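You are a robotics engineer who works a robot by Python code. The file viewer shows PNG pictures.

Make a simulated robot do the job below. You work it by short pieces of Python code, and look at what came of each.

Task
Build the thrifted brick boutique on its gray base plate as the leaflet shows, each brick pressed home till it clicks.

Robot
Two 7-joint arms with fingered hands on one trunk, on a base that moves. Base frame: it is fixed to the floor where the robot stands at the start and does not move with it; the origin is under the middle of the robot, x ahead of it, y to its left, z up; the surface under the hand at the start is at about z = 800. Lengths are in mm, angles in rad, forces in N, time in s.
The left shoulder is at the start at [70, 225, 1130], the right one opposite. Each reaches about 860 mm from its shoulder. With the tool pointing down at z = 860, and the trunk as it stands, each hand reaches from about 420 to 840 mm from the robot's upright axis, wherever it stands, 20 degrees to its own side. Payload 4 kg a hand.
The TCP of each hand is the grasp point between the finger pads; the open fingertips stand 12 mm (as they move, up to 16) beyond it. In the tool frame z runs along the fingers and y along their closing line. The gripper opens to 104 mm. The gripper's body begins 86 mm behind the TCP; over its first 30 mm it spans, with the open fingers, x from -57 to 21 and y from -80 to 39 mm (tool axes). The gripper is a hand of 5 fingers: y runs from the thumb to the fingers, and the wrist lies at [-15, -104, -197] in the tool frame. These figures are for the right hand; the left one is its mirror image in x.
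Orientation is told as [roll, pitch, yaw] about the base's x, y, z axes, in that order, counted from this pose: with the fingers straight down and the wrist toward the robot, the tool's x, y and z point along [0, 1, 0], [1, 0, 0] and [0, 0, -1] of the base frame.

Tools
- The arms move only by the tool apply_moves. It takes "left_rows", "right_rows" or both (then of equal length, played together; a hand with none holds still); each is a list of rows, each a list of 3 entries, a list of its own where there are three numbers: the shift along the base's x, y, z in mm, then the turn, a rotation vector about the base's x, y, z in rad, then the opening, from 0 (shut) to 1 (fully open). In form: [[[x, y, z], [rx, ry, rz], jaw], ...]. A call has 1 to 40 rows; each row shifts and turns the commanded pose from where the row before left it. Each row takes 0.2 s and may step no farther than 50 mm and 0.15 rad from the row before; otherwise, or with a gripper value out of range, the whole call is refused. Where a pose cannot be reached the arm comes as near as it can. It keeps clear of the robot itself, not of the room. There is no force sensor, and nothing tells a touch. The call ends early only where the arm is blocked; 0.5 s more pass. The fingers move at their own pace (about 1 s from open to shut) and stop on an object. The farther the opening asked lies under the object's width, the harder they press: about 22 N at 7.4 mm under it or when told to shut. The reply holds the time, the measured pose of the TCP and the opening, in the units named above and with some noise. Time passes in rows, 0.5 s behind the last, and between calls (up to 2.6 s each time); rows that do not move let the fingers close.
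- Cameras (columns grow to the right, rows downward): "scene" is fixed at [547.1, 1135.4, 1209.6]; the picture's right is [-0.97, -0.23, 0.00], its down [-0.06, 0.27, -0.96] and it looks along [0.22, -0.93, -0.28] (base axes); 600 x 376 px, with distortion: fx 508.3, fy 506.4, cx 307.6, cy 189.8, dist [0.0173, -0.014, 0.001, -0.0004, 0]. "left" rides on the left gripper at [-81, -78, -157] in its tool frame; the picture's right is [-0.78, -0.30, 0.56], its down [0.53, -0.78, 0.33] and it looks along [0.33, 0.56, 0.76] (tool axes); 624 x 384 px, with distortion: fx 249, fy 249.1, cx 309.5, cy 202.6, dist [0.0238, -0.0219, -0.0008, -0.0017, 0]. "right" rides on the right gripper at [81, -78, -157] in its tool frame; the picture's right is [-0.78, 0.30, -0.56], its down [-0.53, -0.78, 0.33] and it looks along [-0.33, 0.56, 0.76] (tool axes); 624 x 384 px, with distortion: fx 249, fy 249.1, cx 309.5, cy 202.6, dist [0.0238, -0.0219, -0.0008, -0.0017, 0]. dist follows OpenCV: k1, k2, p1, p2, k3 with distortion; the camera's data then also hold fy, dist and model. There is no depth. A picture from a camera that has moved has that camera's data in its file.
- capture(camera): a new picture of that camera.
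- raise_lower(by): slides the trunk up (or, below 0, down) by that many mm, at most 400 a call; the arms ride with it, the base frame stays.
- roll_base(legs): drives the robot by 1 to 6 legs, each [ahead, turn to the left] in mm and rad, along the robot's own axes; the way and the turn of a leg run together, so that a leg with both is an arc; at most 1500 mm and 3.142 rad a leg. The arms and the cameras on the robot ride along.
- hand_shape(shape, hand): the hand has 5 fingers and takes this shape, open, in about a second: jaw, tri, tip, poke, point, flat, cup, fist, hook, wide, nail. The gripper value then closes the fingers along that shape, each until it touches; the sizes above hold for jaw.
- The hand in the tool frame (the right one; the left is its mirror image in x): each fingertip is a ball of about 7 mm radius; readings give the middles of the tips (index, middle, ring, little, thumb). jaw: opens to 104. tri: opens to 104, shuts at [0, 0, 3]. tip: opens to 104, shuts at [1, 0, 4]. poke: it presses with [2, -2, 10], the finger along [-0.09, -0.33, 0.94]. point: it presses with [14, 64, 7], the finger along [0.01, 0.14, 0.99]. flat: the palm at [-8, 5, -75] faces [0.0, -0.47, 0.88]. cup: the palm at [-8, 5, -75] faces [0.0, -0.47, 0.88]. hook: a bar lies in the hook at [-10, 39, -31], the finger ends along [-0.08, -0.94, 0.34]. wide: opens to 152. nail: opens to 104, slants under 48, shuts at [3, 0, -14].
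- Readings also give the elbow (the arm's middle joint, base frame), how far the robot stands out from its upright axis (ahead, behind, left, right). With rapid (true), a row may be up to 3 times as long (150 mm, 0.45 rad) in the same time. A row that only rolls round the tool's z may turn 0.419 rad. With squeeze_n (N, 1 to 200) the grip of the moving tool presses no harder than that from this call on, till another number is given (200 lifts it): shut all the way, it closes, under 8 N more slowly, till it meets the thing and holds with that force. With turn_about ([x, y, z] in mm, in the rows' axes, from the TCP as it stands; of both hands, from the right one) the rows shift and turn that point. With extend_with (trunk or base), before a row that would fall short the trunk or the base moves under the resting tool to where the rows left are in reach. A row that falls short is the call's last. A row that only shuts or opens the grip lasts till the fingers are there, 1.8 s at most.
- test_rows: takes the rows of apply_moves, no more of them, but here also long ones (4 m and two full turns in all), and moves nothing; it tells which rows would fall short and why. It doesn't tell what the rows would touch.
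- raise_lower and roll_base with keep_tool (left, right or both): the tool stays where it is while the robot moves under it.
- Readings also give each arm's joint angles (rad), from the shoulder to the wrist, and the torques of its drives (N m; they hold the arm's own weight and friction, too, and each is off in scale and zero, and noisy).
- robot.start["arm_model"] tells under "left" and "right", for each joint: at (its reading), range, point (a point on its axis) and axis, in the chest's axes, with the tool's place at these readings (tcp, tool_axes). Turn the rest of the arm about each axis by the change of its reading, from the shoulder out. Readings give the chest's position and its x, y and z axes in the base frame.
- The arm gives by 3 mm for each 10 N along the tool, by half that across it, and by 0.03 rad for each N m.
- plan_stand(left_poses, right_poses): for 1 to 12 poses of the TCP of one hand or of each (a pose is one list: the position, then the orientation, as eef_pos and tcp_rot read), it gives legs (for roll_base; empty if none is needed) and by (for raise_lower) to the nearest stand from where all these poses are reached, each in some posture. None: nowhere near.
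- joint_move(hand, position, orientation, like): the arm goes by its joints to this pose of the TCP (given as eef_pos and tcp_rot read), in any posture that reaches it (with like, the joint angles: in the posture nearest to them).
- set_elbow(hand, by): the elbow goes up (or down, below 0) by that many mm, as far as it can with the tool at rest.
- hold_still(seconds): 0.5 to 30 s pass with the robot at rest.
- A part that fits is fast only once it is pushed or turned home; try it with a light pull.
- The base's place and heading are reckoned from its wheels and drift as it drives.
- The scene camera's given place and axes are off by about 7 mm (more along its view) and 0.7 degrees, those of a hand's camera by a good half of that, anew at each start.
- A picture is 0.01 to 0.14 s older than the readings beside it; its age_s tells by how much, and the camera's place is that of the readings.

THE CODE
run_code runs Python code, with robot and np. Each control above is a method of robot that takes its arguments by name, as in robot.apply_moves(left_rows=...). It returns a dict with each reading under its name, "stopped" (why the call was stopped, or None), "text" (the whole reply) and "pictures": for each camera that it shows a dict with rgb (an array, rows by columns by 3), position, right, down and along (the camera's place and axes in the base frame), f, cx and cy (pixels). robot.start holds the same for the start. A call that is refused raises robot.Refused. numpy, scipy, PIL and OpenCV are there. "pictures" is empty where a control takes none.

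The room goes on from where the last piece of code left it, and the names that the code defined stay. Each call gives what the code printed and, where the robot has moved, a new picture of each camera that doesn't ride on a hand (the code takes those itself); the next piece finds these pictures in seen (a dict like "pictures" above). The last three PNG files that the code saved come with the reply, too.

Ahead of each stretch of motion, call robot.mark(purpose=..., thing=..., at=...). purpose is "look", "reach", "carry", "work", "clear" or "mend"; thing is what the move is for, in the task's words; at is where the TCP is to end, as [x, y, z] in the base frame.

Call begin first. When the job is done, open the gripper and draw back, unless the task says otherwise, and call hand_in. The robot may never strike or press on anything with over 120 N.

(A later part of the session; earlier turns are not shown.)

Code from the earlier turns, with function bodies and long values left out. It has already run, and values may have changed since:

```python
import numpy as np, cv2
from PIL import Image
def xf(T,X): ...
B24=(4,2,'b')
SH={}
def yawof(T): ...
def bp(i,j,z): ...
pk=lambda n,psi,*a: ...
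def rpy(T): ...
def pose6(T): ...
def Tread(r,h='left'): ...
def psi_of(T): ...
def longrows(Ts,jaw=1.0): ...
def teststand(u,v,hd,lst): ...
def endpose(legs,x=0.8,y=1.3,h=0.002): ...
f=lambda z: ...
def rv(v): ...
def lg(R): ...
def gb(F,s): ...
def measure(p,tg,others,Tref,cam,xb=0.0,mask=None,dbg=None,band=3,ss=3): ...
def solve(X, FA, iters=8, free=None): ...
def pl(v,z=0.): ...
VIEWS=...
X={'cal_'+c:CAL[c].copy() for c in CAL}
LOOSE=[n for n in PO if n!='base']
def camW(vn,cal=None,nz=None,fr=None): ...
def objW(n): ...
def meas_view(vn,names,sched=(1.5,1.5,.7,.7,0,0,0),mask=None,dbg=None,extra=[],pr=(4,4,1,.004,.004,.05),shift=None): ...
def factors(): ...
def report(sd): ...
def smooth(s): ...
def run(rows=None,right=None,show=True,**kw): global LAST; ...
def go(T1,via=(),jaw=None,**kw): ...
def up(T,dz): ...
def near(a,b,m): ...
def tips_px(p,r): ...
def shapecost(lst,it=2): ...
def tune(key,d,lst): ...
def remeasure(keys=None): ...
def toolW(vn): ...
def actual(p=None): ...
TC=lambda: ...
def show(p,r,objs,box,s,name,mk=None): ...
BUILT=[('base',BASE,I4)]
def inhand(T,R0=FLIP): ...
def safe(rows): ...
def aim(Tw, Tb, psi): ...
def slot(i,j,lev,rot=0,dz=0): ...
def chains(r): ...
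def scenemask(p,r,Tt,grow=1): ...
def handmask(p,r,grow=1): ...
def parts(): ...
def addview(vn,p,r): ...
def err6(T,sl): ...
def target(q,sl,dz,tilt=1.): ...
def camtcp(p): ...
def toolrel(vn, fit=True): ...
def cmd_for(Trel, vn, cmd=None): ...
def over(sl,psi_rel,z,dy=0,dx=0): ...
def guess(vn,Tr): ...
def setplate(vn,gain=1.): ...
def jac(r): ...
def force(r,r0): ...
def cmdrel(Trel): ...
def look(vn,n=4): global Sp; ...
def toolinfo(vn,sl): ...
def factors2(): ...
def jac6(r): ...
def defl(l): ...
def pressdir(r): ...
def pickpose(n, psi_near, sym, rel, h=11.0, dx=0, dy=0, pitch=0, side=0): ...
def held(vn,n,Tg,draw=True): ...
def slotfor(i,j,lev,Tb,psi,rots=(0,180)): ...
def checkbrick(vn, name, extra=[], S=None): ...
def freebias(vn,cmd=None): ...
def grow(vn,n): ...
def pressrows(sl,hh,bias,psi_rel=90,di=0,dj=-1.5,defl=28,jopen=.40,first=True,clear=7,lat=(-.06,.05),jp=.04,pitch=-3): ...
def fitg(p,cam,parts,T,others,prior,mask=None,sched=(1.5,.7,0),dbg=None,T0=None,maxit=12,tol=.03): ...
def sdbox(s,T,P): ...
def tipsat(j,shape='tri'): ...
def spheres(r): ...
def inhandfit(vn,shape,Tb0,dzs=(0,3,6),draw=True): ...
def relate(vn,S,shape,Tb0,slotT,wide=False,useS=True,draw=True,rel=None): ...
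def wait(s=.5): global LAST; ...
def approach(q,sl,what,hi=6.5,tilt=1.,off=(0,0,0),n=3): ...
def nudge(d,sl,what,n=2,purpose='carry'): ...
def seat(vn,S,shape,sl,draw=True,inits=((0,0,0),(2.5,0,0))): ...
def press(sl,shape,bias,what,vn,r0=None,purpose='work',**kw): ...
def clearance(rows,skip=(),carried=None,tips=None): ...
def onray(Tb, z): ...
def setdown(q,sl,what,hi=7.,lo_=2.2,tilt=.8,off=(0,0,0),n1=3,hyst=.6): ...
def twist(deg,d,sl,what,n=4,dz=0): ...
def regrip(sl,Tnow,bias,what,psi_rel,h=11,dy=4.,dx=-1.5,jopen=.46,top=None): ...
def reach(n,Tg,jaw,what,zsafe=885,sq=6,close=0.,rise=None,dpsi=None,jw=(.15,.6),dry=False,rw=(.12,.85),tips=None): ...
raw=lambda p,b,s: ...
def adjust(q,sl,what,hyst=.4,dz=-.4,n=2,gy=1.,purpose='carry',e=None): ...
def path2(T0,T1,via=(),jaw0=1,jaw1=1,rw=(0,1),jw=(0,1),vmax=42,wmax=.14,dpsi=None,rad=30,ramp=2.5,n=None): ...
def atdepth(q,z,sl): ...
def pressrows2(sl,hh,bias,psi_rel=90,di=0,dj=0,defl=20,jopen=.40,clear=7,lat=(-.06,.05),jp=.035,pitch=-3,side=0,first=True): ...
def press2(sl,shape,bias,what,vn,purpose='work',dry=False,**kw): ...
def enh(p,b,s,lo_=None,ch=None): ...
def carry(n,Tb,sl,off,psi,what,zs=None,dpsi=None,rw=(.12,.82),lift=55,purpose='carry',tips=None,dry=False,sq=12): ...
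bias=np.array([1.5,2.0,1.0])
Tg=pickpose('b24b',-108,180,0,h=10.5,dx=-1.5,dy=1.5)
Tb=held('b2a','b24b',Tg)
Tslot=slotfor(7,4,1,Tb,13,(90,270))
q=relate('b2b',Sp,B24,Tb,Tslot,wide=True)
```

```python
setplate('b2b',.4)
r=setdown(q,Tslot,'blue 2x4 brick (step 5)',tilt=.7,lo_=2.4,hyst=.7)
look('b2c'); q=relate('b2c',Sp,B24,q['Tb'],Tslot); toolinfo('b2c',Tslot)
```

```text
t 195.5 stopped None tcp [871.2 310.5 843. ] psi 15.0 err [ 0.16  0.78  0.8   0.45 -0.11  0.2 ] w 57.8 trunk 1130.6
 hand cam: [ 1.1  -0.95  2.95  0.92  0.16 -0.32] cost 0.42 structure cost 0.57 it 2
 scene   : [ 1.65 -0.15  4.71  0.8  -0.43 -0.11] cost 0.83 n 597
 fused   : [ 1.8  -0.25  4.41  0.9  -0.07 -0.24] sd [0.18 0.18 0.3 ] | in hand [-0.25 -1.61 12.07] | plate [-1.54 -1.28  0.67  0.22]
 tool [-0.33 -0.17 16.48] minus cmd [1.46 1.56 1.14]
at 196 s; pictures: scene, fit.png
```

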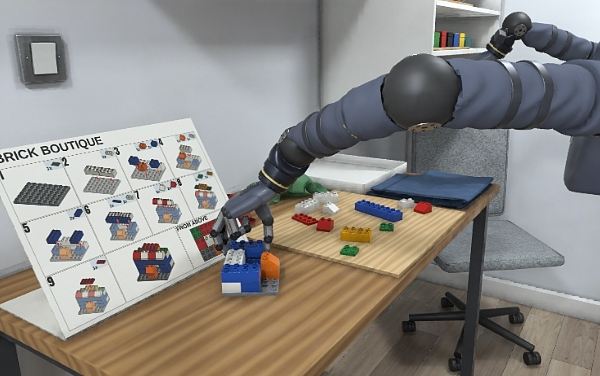

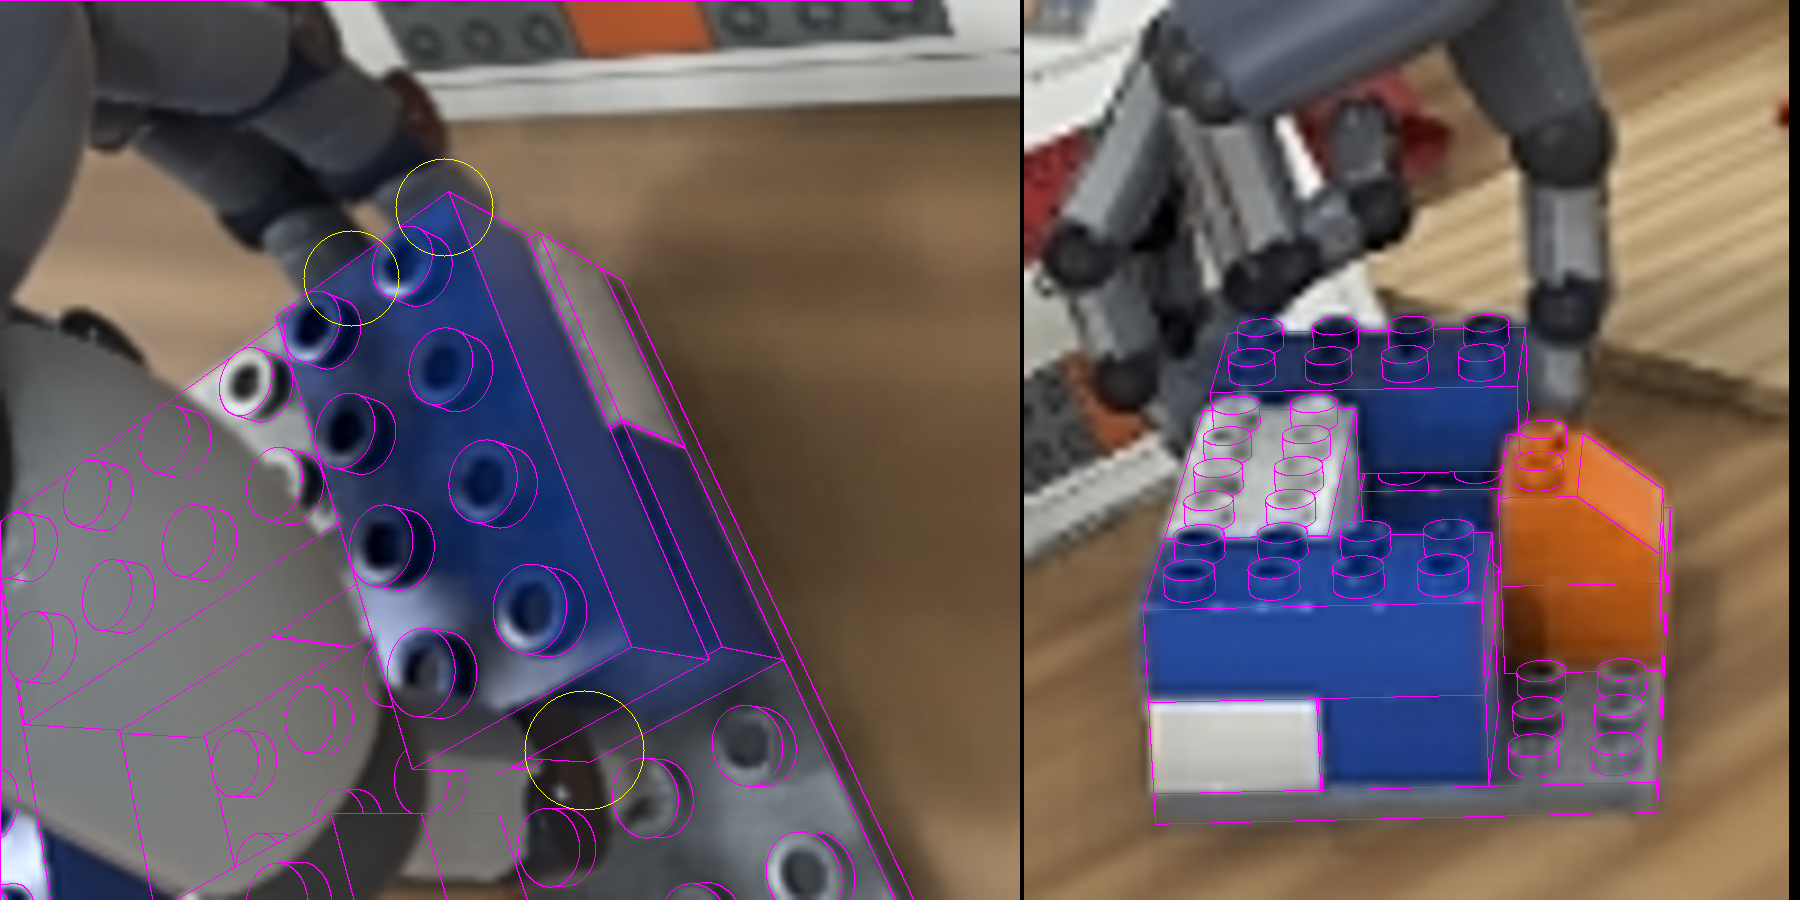

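```python
r=adjust(q,Tslot,'blue 2x4 brick (step 5)',hyst=.5,dz=-.7)
look('b2d'); q=relate('b2d',Sp,B24,q['Tb'],Tslot); toolinfo('b2d',Tslot)
```

```text
t 196.4 stopped None tcp [876.1 309.6 841. ] psi 15.0 err [ 2.8  -0.51 -0.5   0.34 -0.14 -0.04] w 58.1 trunk 1130.2
 hand cam: [-0.98 -0.98  1.92 -0.26  0.18 -0.26] cost 0.40 structure cost 0.58 it 2
 scene   : [-0.05 -0.02  3.84 -0.67 -0.95  0.04] cost 0.90 n 587
 fused   : [-0.16 -0.17  3.62 -0.33 -0.14 -0.18] sd [0.18 0.18 0.31] | in hand [ 0.35 -1.81 11.57] | plate [ 0.49 -0.07 -0.05 -0.  ]
 tool [ 0.34  1.98 15.18] minus cmd [1.44 1.1  0.53]
at 196 s; pictures: scene, fit.png
```

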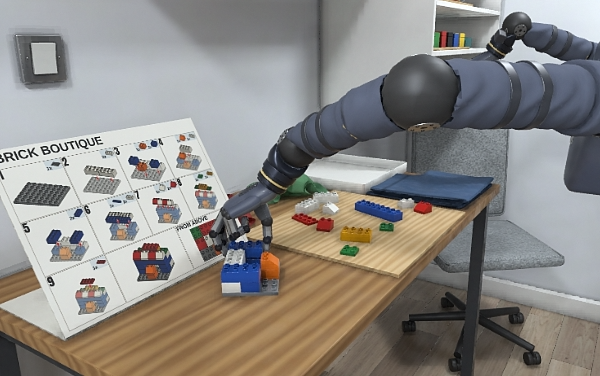

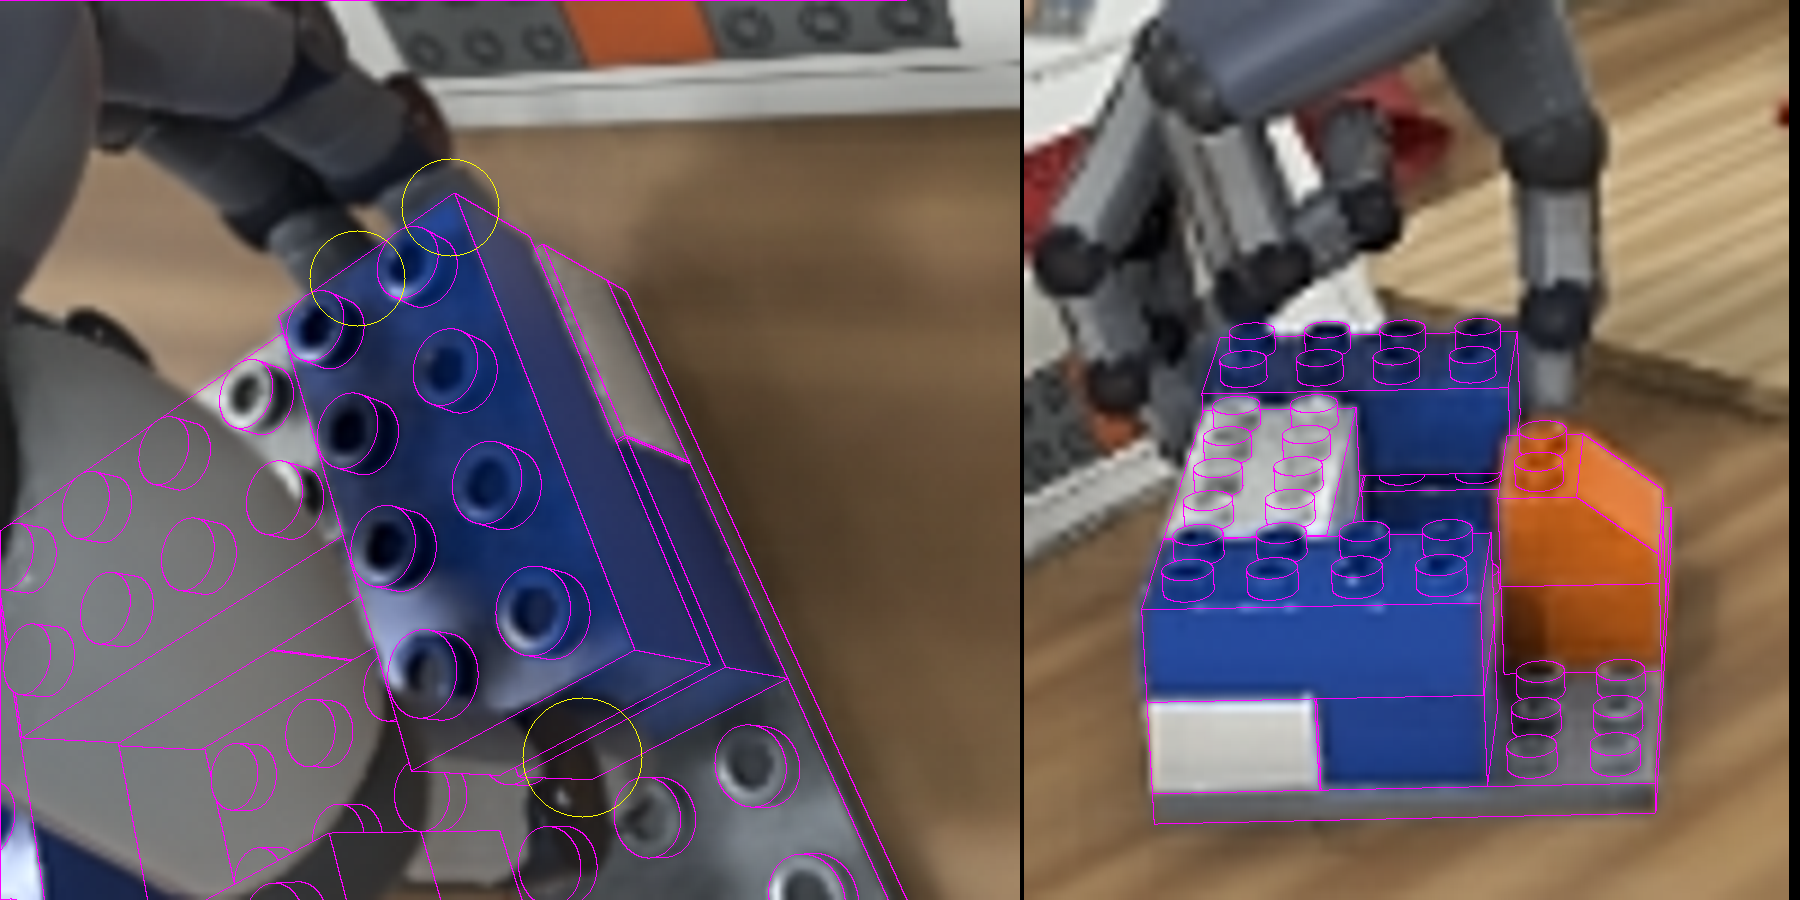

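```python
setplate('b2d',.4); bias=np.array([1.8,1.5,.8])
e=press2(Tslot,B24,bias,'blue 2x4 brick (step 5)','b2e',psi_rel=90,di=-1.5,dj=0,defl=27,jp=.04,jopen=.72)
```

```text
t 201.8 stopped None tcp [872.  308.2 860.7] psi 16.2 err [ 3.05 -3.9  29.18 -0.01 -1.83  0.49] w 5.0 trunk 1127.5
 tips [[-7.2, 7.7, 4.2], [8.9, 8.4, 4.3]] [1.6, -7.8, 1.9] force [-0.1   3.44 38.84]
 seat (hand cam): z -0.07 tilt -0.4 -0.1 corners [ 0.01 -0.24  0.09 -0.15] cost 0.31 n 2481 structure 0.60 plate [ 0.16 -0.1   0.44 -0.19]
 seat (scene)   : z -0.42 tilt -0.5 -0.1 n 560
 tool [ 0.63 -1.45 32.67] minus cmd [ 2.6  -2.29 28.  ]
at 202 s; pictures: scene, fit.png
```

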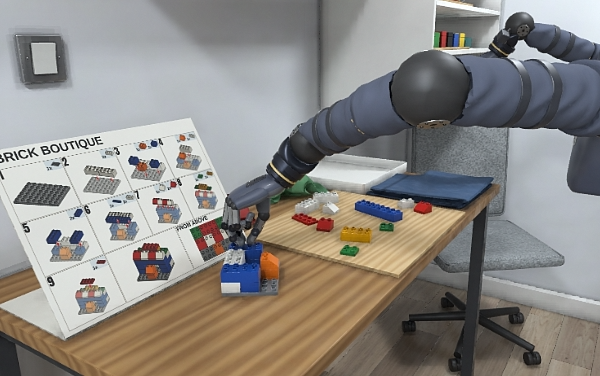

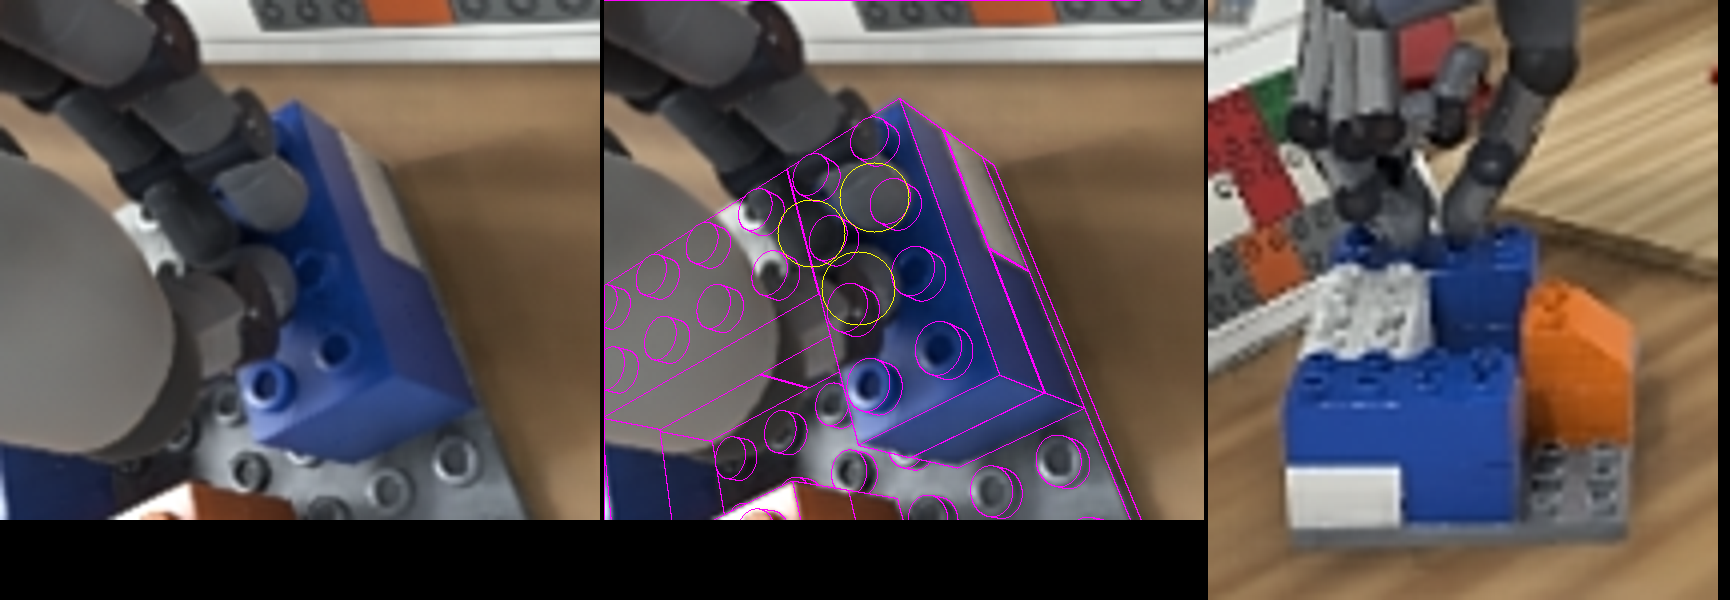

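```python
BUILT.append(('b24b',B24,Tslot)); setplate('b2e',.3); print(X['o_base'])
Tg=pickpose('w4',-20,180,90,h=10.5,dx=-.5,dy=1.5); print(psi_of(Tg))
r=reach('w4',Tg,.47,'white 2x4 brick (step 6)',zsafe=912,sq=7)
Tb=held('w4a','w4',Tg)
```

```text
[844.54 352.4   -1.3 ]
-19.28059965545219
 clearance {'leaflet': 49.0, 'ws1': -5.1, 'built w2': 9.2}
Traceback (most recent call last):
  File "code104", line 3, in <module>
    r=reach('w4',Tg,.47,'white 2x4 brick (step 6)',zsafe=912,sq=7)
  File "code68", line 7, in reach
    c=clearance(rows,skip=(n,BUILT[-1][0]),tips=tips); assert min(c.values())>1.5 or dry
                                                              ^^^^^^^^^^^^^^^^^^^^^^^^^^
AssertionError
at 202 s; pictures: none, as the robot has not moved
```

```python
def clr(Tg,j,n,tips=None,zs=(0,5,10,20,30,45)):
    P,R=spheres(tips or tipsat(j)); out={}
    for k in LOOSE:
        if k!=n: out[k]=min((sdbox(SH[k],objW(k),xf(up(Tg,z),P))-R).min() for z in zs)
    return {k:round(float(v),1) for k,v in out.items() if v<12}
for n in ['w4','w5','ws1','rp','os']: print(n,X['o_'+n][:2],np.degrees(X['o_'+n][2]))
for dx in(-6,0,6):
  for dy,j in((1.5,.47),(4,.44),(6,.46)):
    print(dx,dy,j,[clr(pickpose('w4',-20,180,90,h=10.5,dx=dx,dy=dy,pitch=pt),j,'w4') for pt in(0,10,20)])
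print('w5',clr(pickpose('w5',-70,180,90,h=10.5,dx=0,dy=1.5),.47,'w5'))
print('w4 rev',clr(pickpose('w4',160,180,90,h=10.5,dx=0,dy=0),.45,'w4'))
print('w4 len',[clr(pickpose('w4',a,180,0,h=10.5,dx=0,dy=0),.78,'w4') for a in(-110,70)])
p=VIEWS['osa']['p']; Image.fromarray(VIEWS['w2a']['p']['rgb']).resize((1872,1152),Image.BICUBIC).save('fit.png')
```

```text
w4 [839.44 -30.13] 70.71940034454781
w5 [ 810.38 -112.17] 20.266873422811916
ws1 [778.34 -26.48] -101.46758006961186
rp [826.06  48.51] -37.91804443680573
os [ 734.07 -170.1 ] 110.99546960361401
-6 1.5 0.47 [{'ws1': -3.5}, {'ws1': 1.9}, {'ws1': 7.4}]
-6 4 0.44 [{'ws1': 0.5}, {'ws1': 4.9}, {'ws1': 10.3}]
-6 6 0.46 [{'ws1': 1.5}, {'ws1': 5.6}, {'ws1': 11.0}]
0 1.5 0.47 [{'ws1': -2.7}, {'ws1': 2.5}, {'ws1': 8.1}]
0 4 0.44 [{'ws1': 1.3}, {'ws1': 5.6}, {'ws1': 11.0}]
0 6 0.46 [{'ws1': 2.3}, {'ws1': 6.4}, {'ws1': 11.8}]
6 1.5 0.47 [{'ws1': -1.0}, {'ws1': 3.6}, {'ws1': 9.0}]
6 4 0.44 [{'ws1': 2.6}, {'ws1': 6.6}, {'ws1': 11.9}]
6 6 0.46 [{'ws1': 3.5}, {'ws1': 7.4}, {}]
w5 {}
w4 rev {'ws1': -4.4}
w4 len [{'w5': -7.2, 'rp': 4.2}, {'w5': -1.7, 'rp': -4.0}]
at 202 s; pictures: fit.png
```

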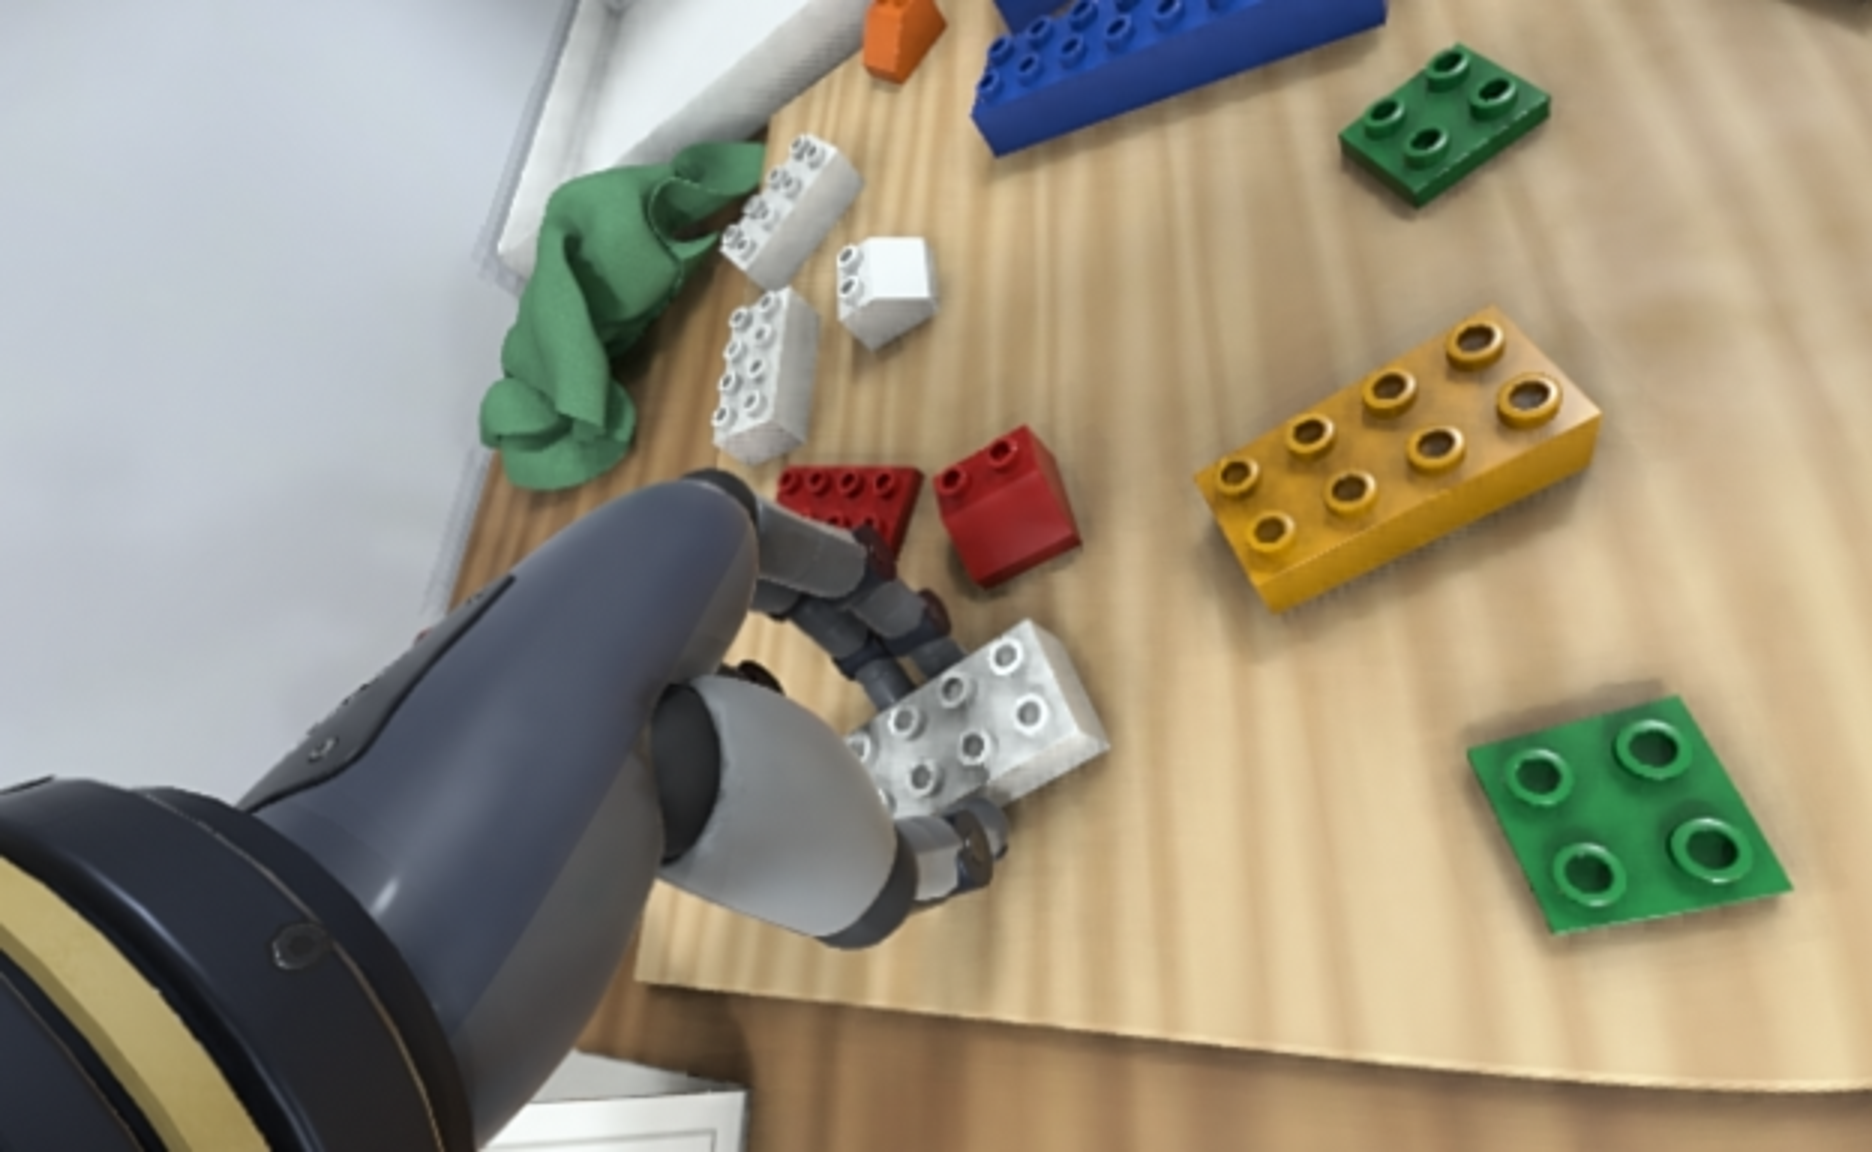

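```python
Tg=pickpose('w5',-70,180,90,h=10.5,dx=-.5,dy=1.5); print(psi_of(Tg))
r=reach('w5',Tg,.47,'white 2x4 brick (step 6)',zsafe=912,sq=7)
Tb=held('w5a','w5',Tg)
```

```text
-69.73312657718809
 clearance {'leaflet': 59.0, 'built w2': 10.1}
t 207.7 stopped None tcp [ 810.  -115.2  822.2] psi -69.4 err [ 2.07 -1.15 -1.16  0.03 -0.23  0.35] w 25.4 trunk 1128.4
21 rows; tips [[-8.8, 22.4, 3.8], [7.8, 23.1, 4.0], [24.3, -7.1, -58.9], [36.6, -7.8, -65.4], [1.0, -20.4, 3.1]]
 in hand [ 0.1   0.33 12.59] turn [ 0.52  0.95 -0.49] planned [ 0.5 -1.5 13.8] cost 0.64
at 208 s; pictures: scene, fit.png
```

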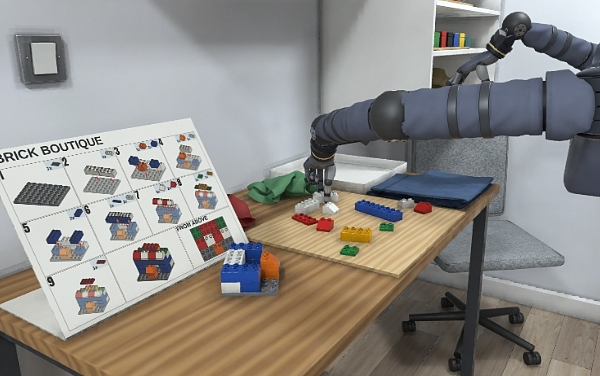

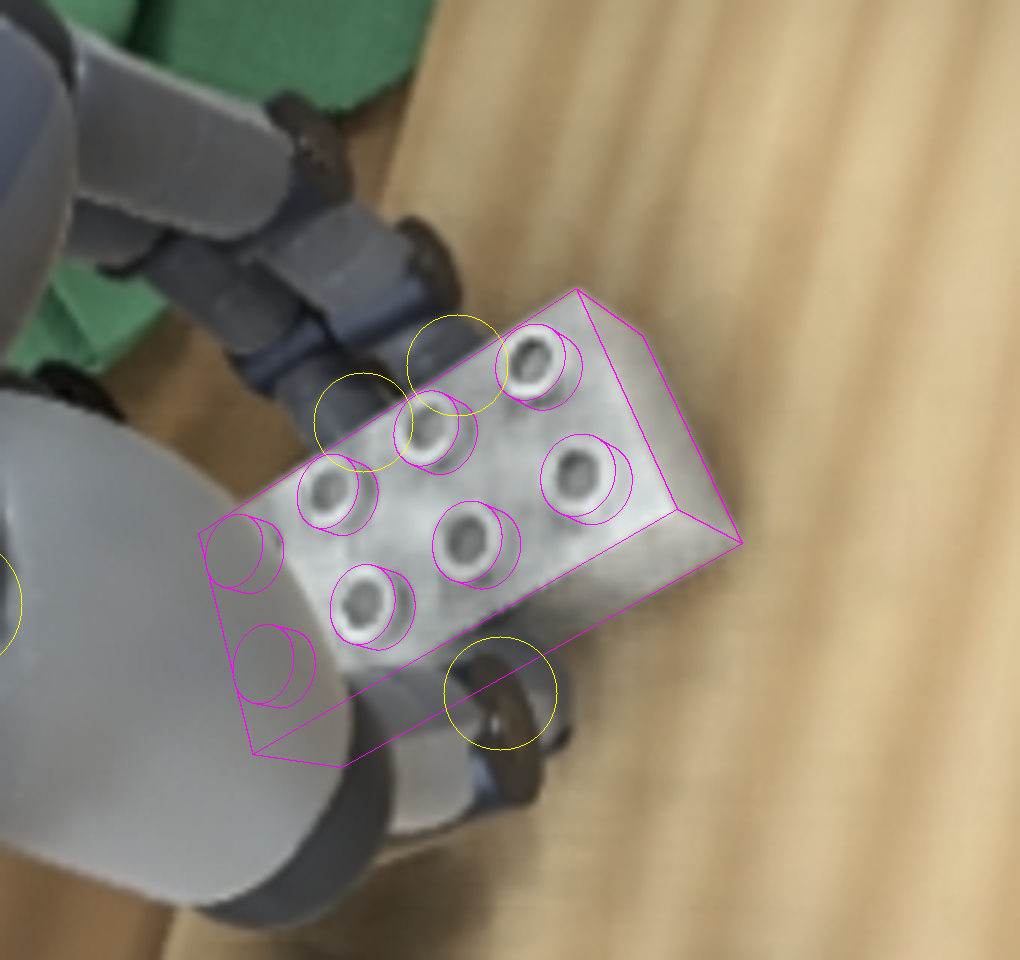

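```python
Tslot=slotfor(2,5,2,Tb,13)
r=carry('w5',Tb,Tslot,[0,0,15],13,'white 2x4 brick (step 6)')
look('w5b'); q=relate('w5b',Sp,B24,Tb,Tslot,wide=True); toolinfo('w5b',Tslot); print(np.degrees(yawof(Tslot)))
```

```text
hover psi 15.1
 clearance {'leaflet': 65.9, 'built w2': 10.0, 'built b24a': 10.0}
t 213.1 stopped None tcp [866.4 390.  872.6] psi 15.4 err [ 2.06  0.19 -0.33  0.26  0.02  0.21] w 23.6 trunk 1131.0
25 rows; tips [[-8.8, 21.0, 3.4], [8.5, 20.9, 5.0], [25.1, -5.2, -65.3], [36.7, -5.7, -70.1], [1.0, -20.4, 3.1]]
 hand cam: [-0.43 -0.5  14.74 -0.53 -1.57 -0.28] cost 0.55 structure cost 0.40 it 1
 scene   : [-0.2  -0.72 14.63  0.05 -1.62 -0.13] cost 1.13 n 524
 fused   : [-0.29 -0.62 14.48 -0.37 -1.69 -0.25] sd [0.18 0.19 0.3 ] | in hand [ 0.52  0.51 12.75] | plate [-1.7  -0.16 -1.01 -0.26]
 tool [ 0.69 -0.09 27.22] minus cmd [2.36 1.12 0.23]
180.0
at 213 s; pictures: scene, fit.png
```

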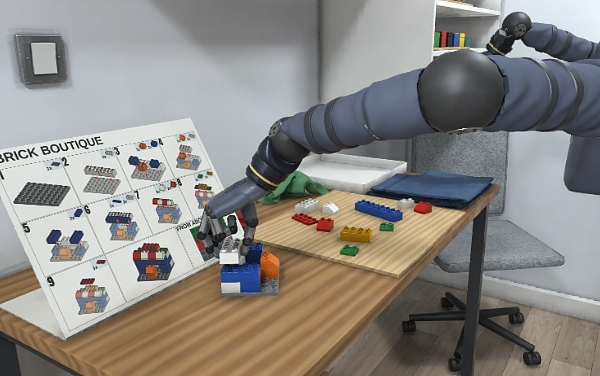

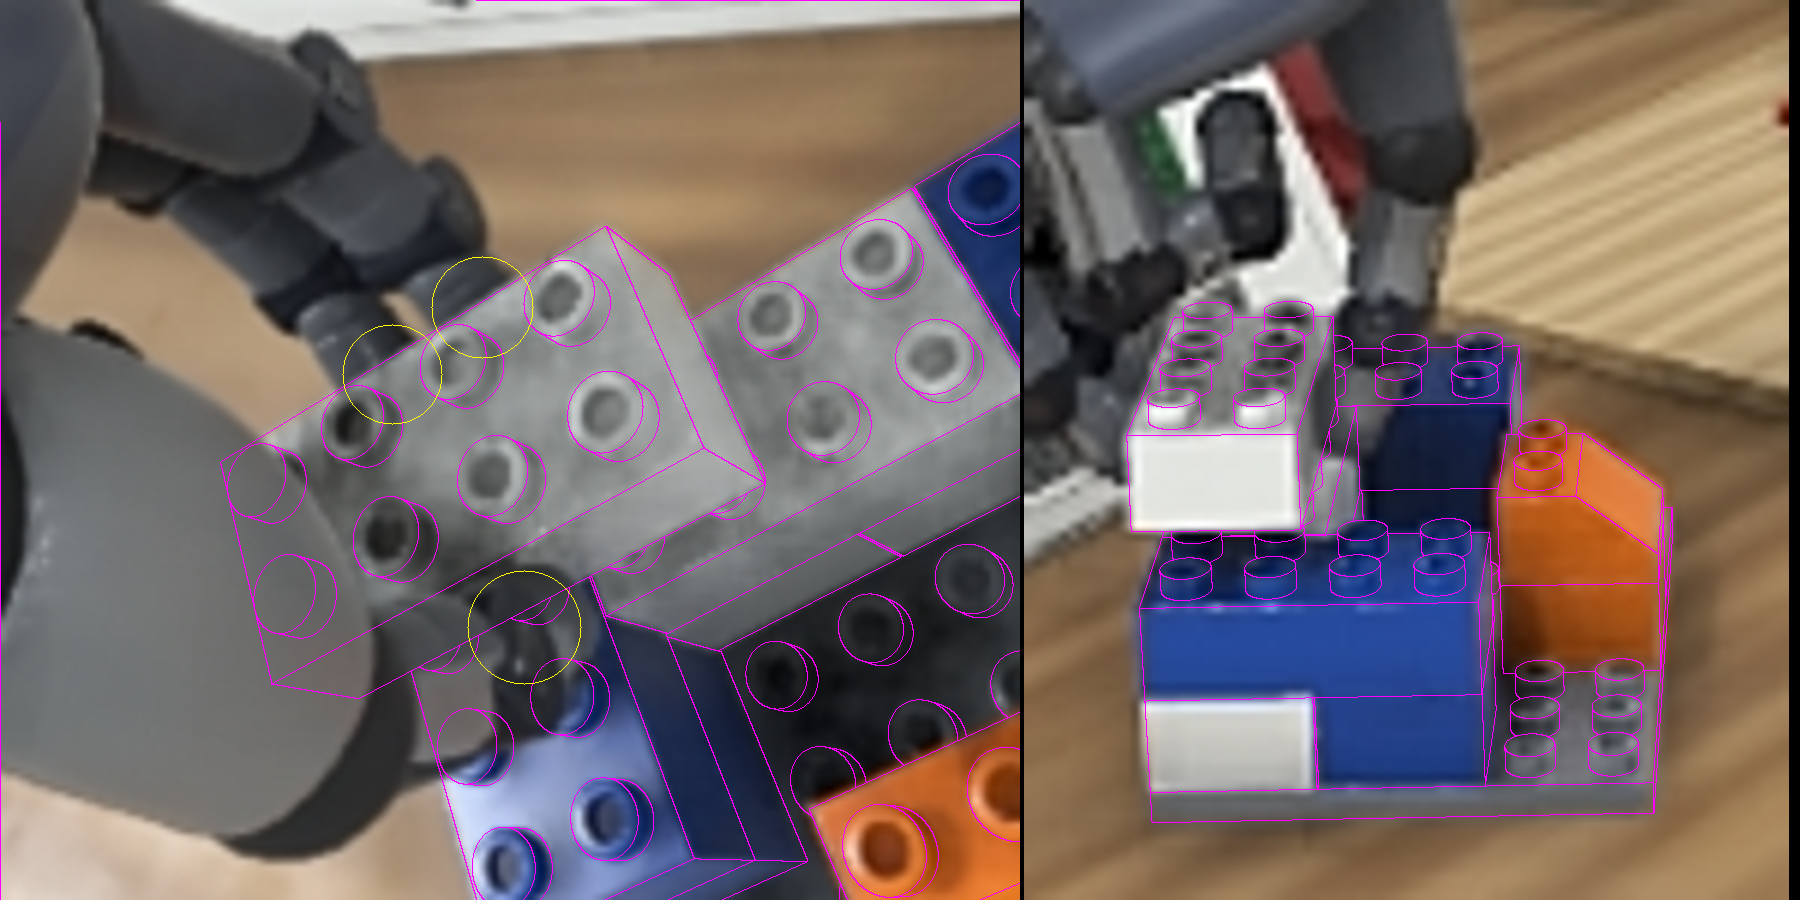

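```python
setplate('w5b',.3)
r=setdown(q,Tslot,'white 2x4 brick (step 6)',tilt=.8,lo_=2.2,hyst=.3,n1=2)
look('w5c'); q=relate('w5c',Sp,B24,q['Tb'],Tslot); toolinfo('w5c',Tslot)
```

```text
t 214.8 stopped None tcp [864.3 391.9 861. ] psi 15.4 err [ 0.83  1.56  0.33  0.37 -0.25 -0.05] w 23.9 trunk 1131.0
 hand cam: [ 0.85  1.19  3.46 -1.16 -0.72 -0.37] cost 0.55 structure cost 0.40 it 1
 scene   : [ 1.    1.79  3.83 -0.28 -0.83  0.07] cost 1.17 n 520
 fused   : [ 0.75  1.43  3.74 -0.87 -0.84 -0.25] sd [0.19 0.2  0.3 ] | in hand [ 0.45  0.64 12.6 ] | plate [-0.38  0.82 -0.   -0.31]
 tool [-0.69 -2.26 16.34] minus cmd [0.64 1.79 1.62]
at 215 s; pictures: scene, fit.png
```

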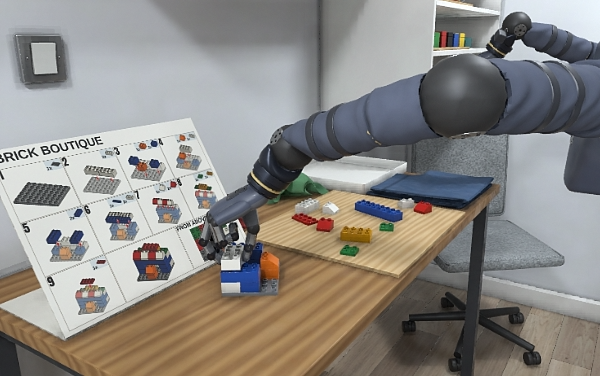

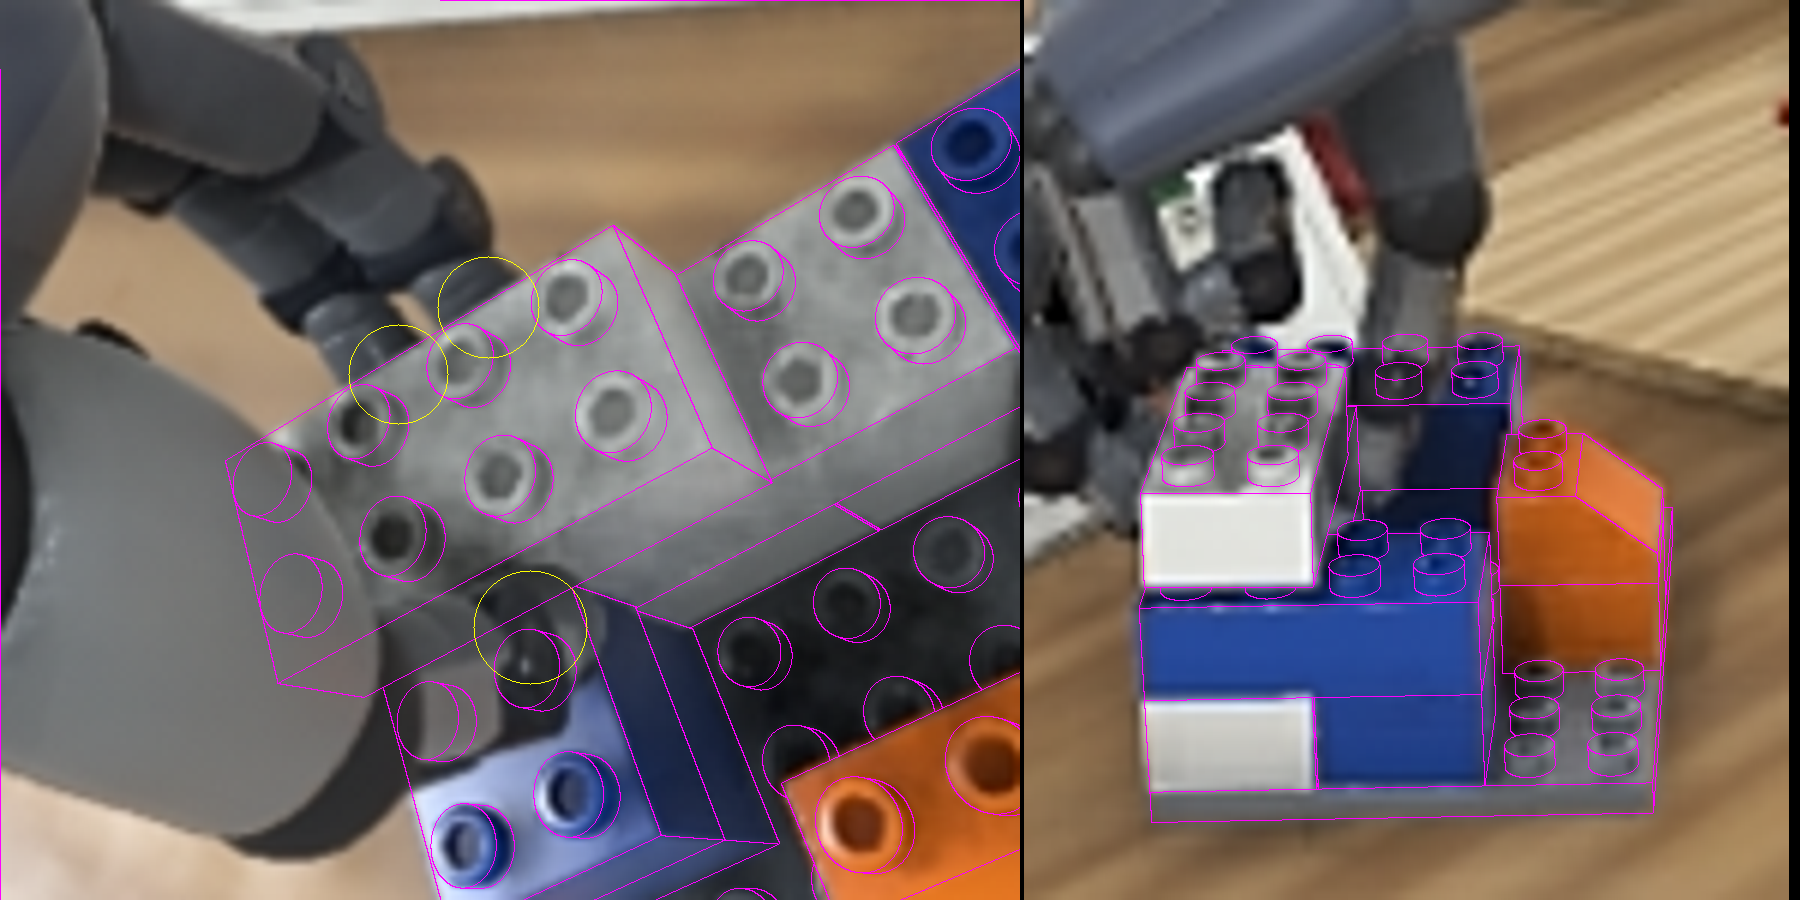

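```python
r=adjust(q,Tslot,'white 2x4 brick (step 6)',hyst=.4,dz=-.3)
look('w5d'); q=relate('w5d',Sp,B24,q['Tb'],Tslot); toolinfo('w5d',Tslot)
```

```text
t 215.4 stopped None tcp [866.8 393.3 860.8] psi 16.0 err [ 1.31  3.49  0.43  0.42 -0.41  0.39] w 23.9 trunk 1130.6
 hand cam: [ 1.58 -0.29  2.97 -1.23 -1.29  0.48] cost 0.59 structure cost 0.41 it 1
 scene   : [ 1.72  0.18  3.76 -0.89 -1.37  1.37] cost 1.09 n 524
 fused   : [ 1.36  0.06  3.54 -1.01 -1.4   0.63] sd [0.19 0.21 0.31] | in hand [ 0.76  0.45 12.38] | plate [-0.7   0.85 -0.14 -0.15]
 tool [-1.   -0.71 15.92] minus cmd [0.03 3.02 1.5 ]
at 215 s; pictures: scene, fit.png
```

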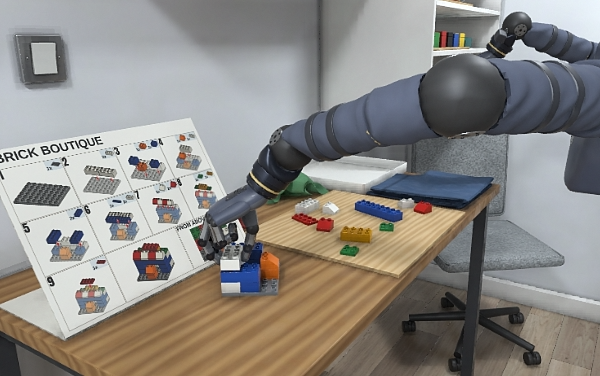

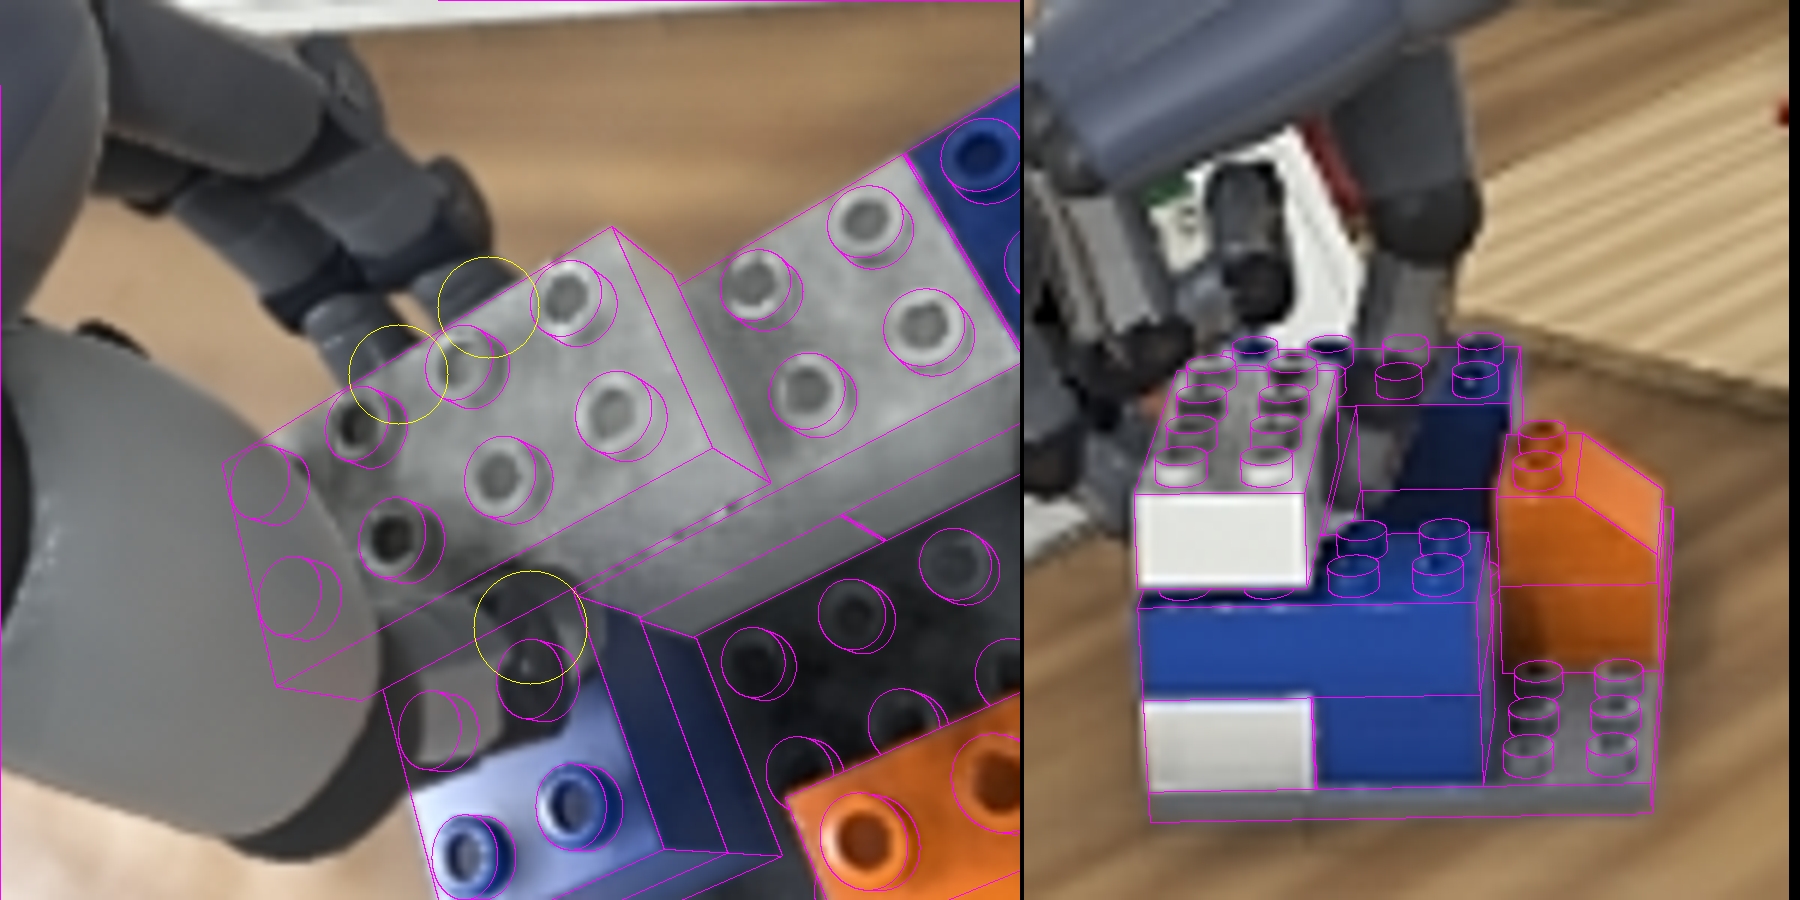

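```python
r=adjust(q,Tslot,'white 2x4 brick (step 6)',hyst=0,dz=-.2,gy=.6,n=2)
look('w5e'); q=relate('w5e',Sp,B24,q['Tb'],Tslot); toolinfo('w5e',Tslot)
```

```text
t 215.9 stopped None tcp [867.1 392.  860.6] psi 15.5 err [ 1.19  3.48  0.43  0.48 -0.22  0.25] w 23.9 trunk 1130.5
 hand cam: [ 0.57 -0.9   2.82 -0.89 -0.55 -0.27] cost 0.53 structure cost 0.39 it 1
 scene   : [ 0.6  -0.37  3.69 -0.19 -0.61 -0.1 ] cost 1.07 n 532
 fused   : [ 0.3  -0.55  3.46 -0.68 -0.61 -0.22] sd [0.19 0.19 0.3 ] | in hand [ 0.43  0.32 12.24] | plate [ 1.38 -0.18 -0.09 -0.31]
 tool [-0.24  0.05 15.71] minus cmd [0.54 3.79 1.49]
at 216 s; pictures: scene, fit.png
```

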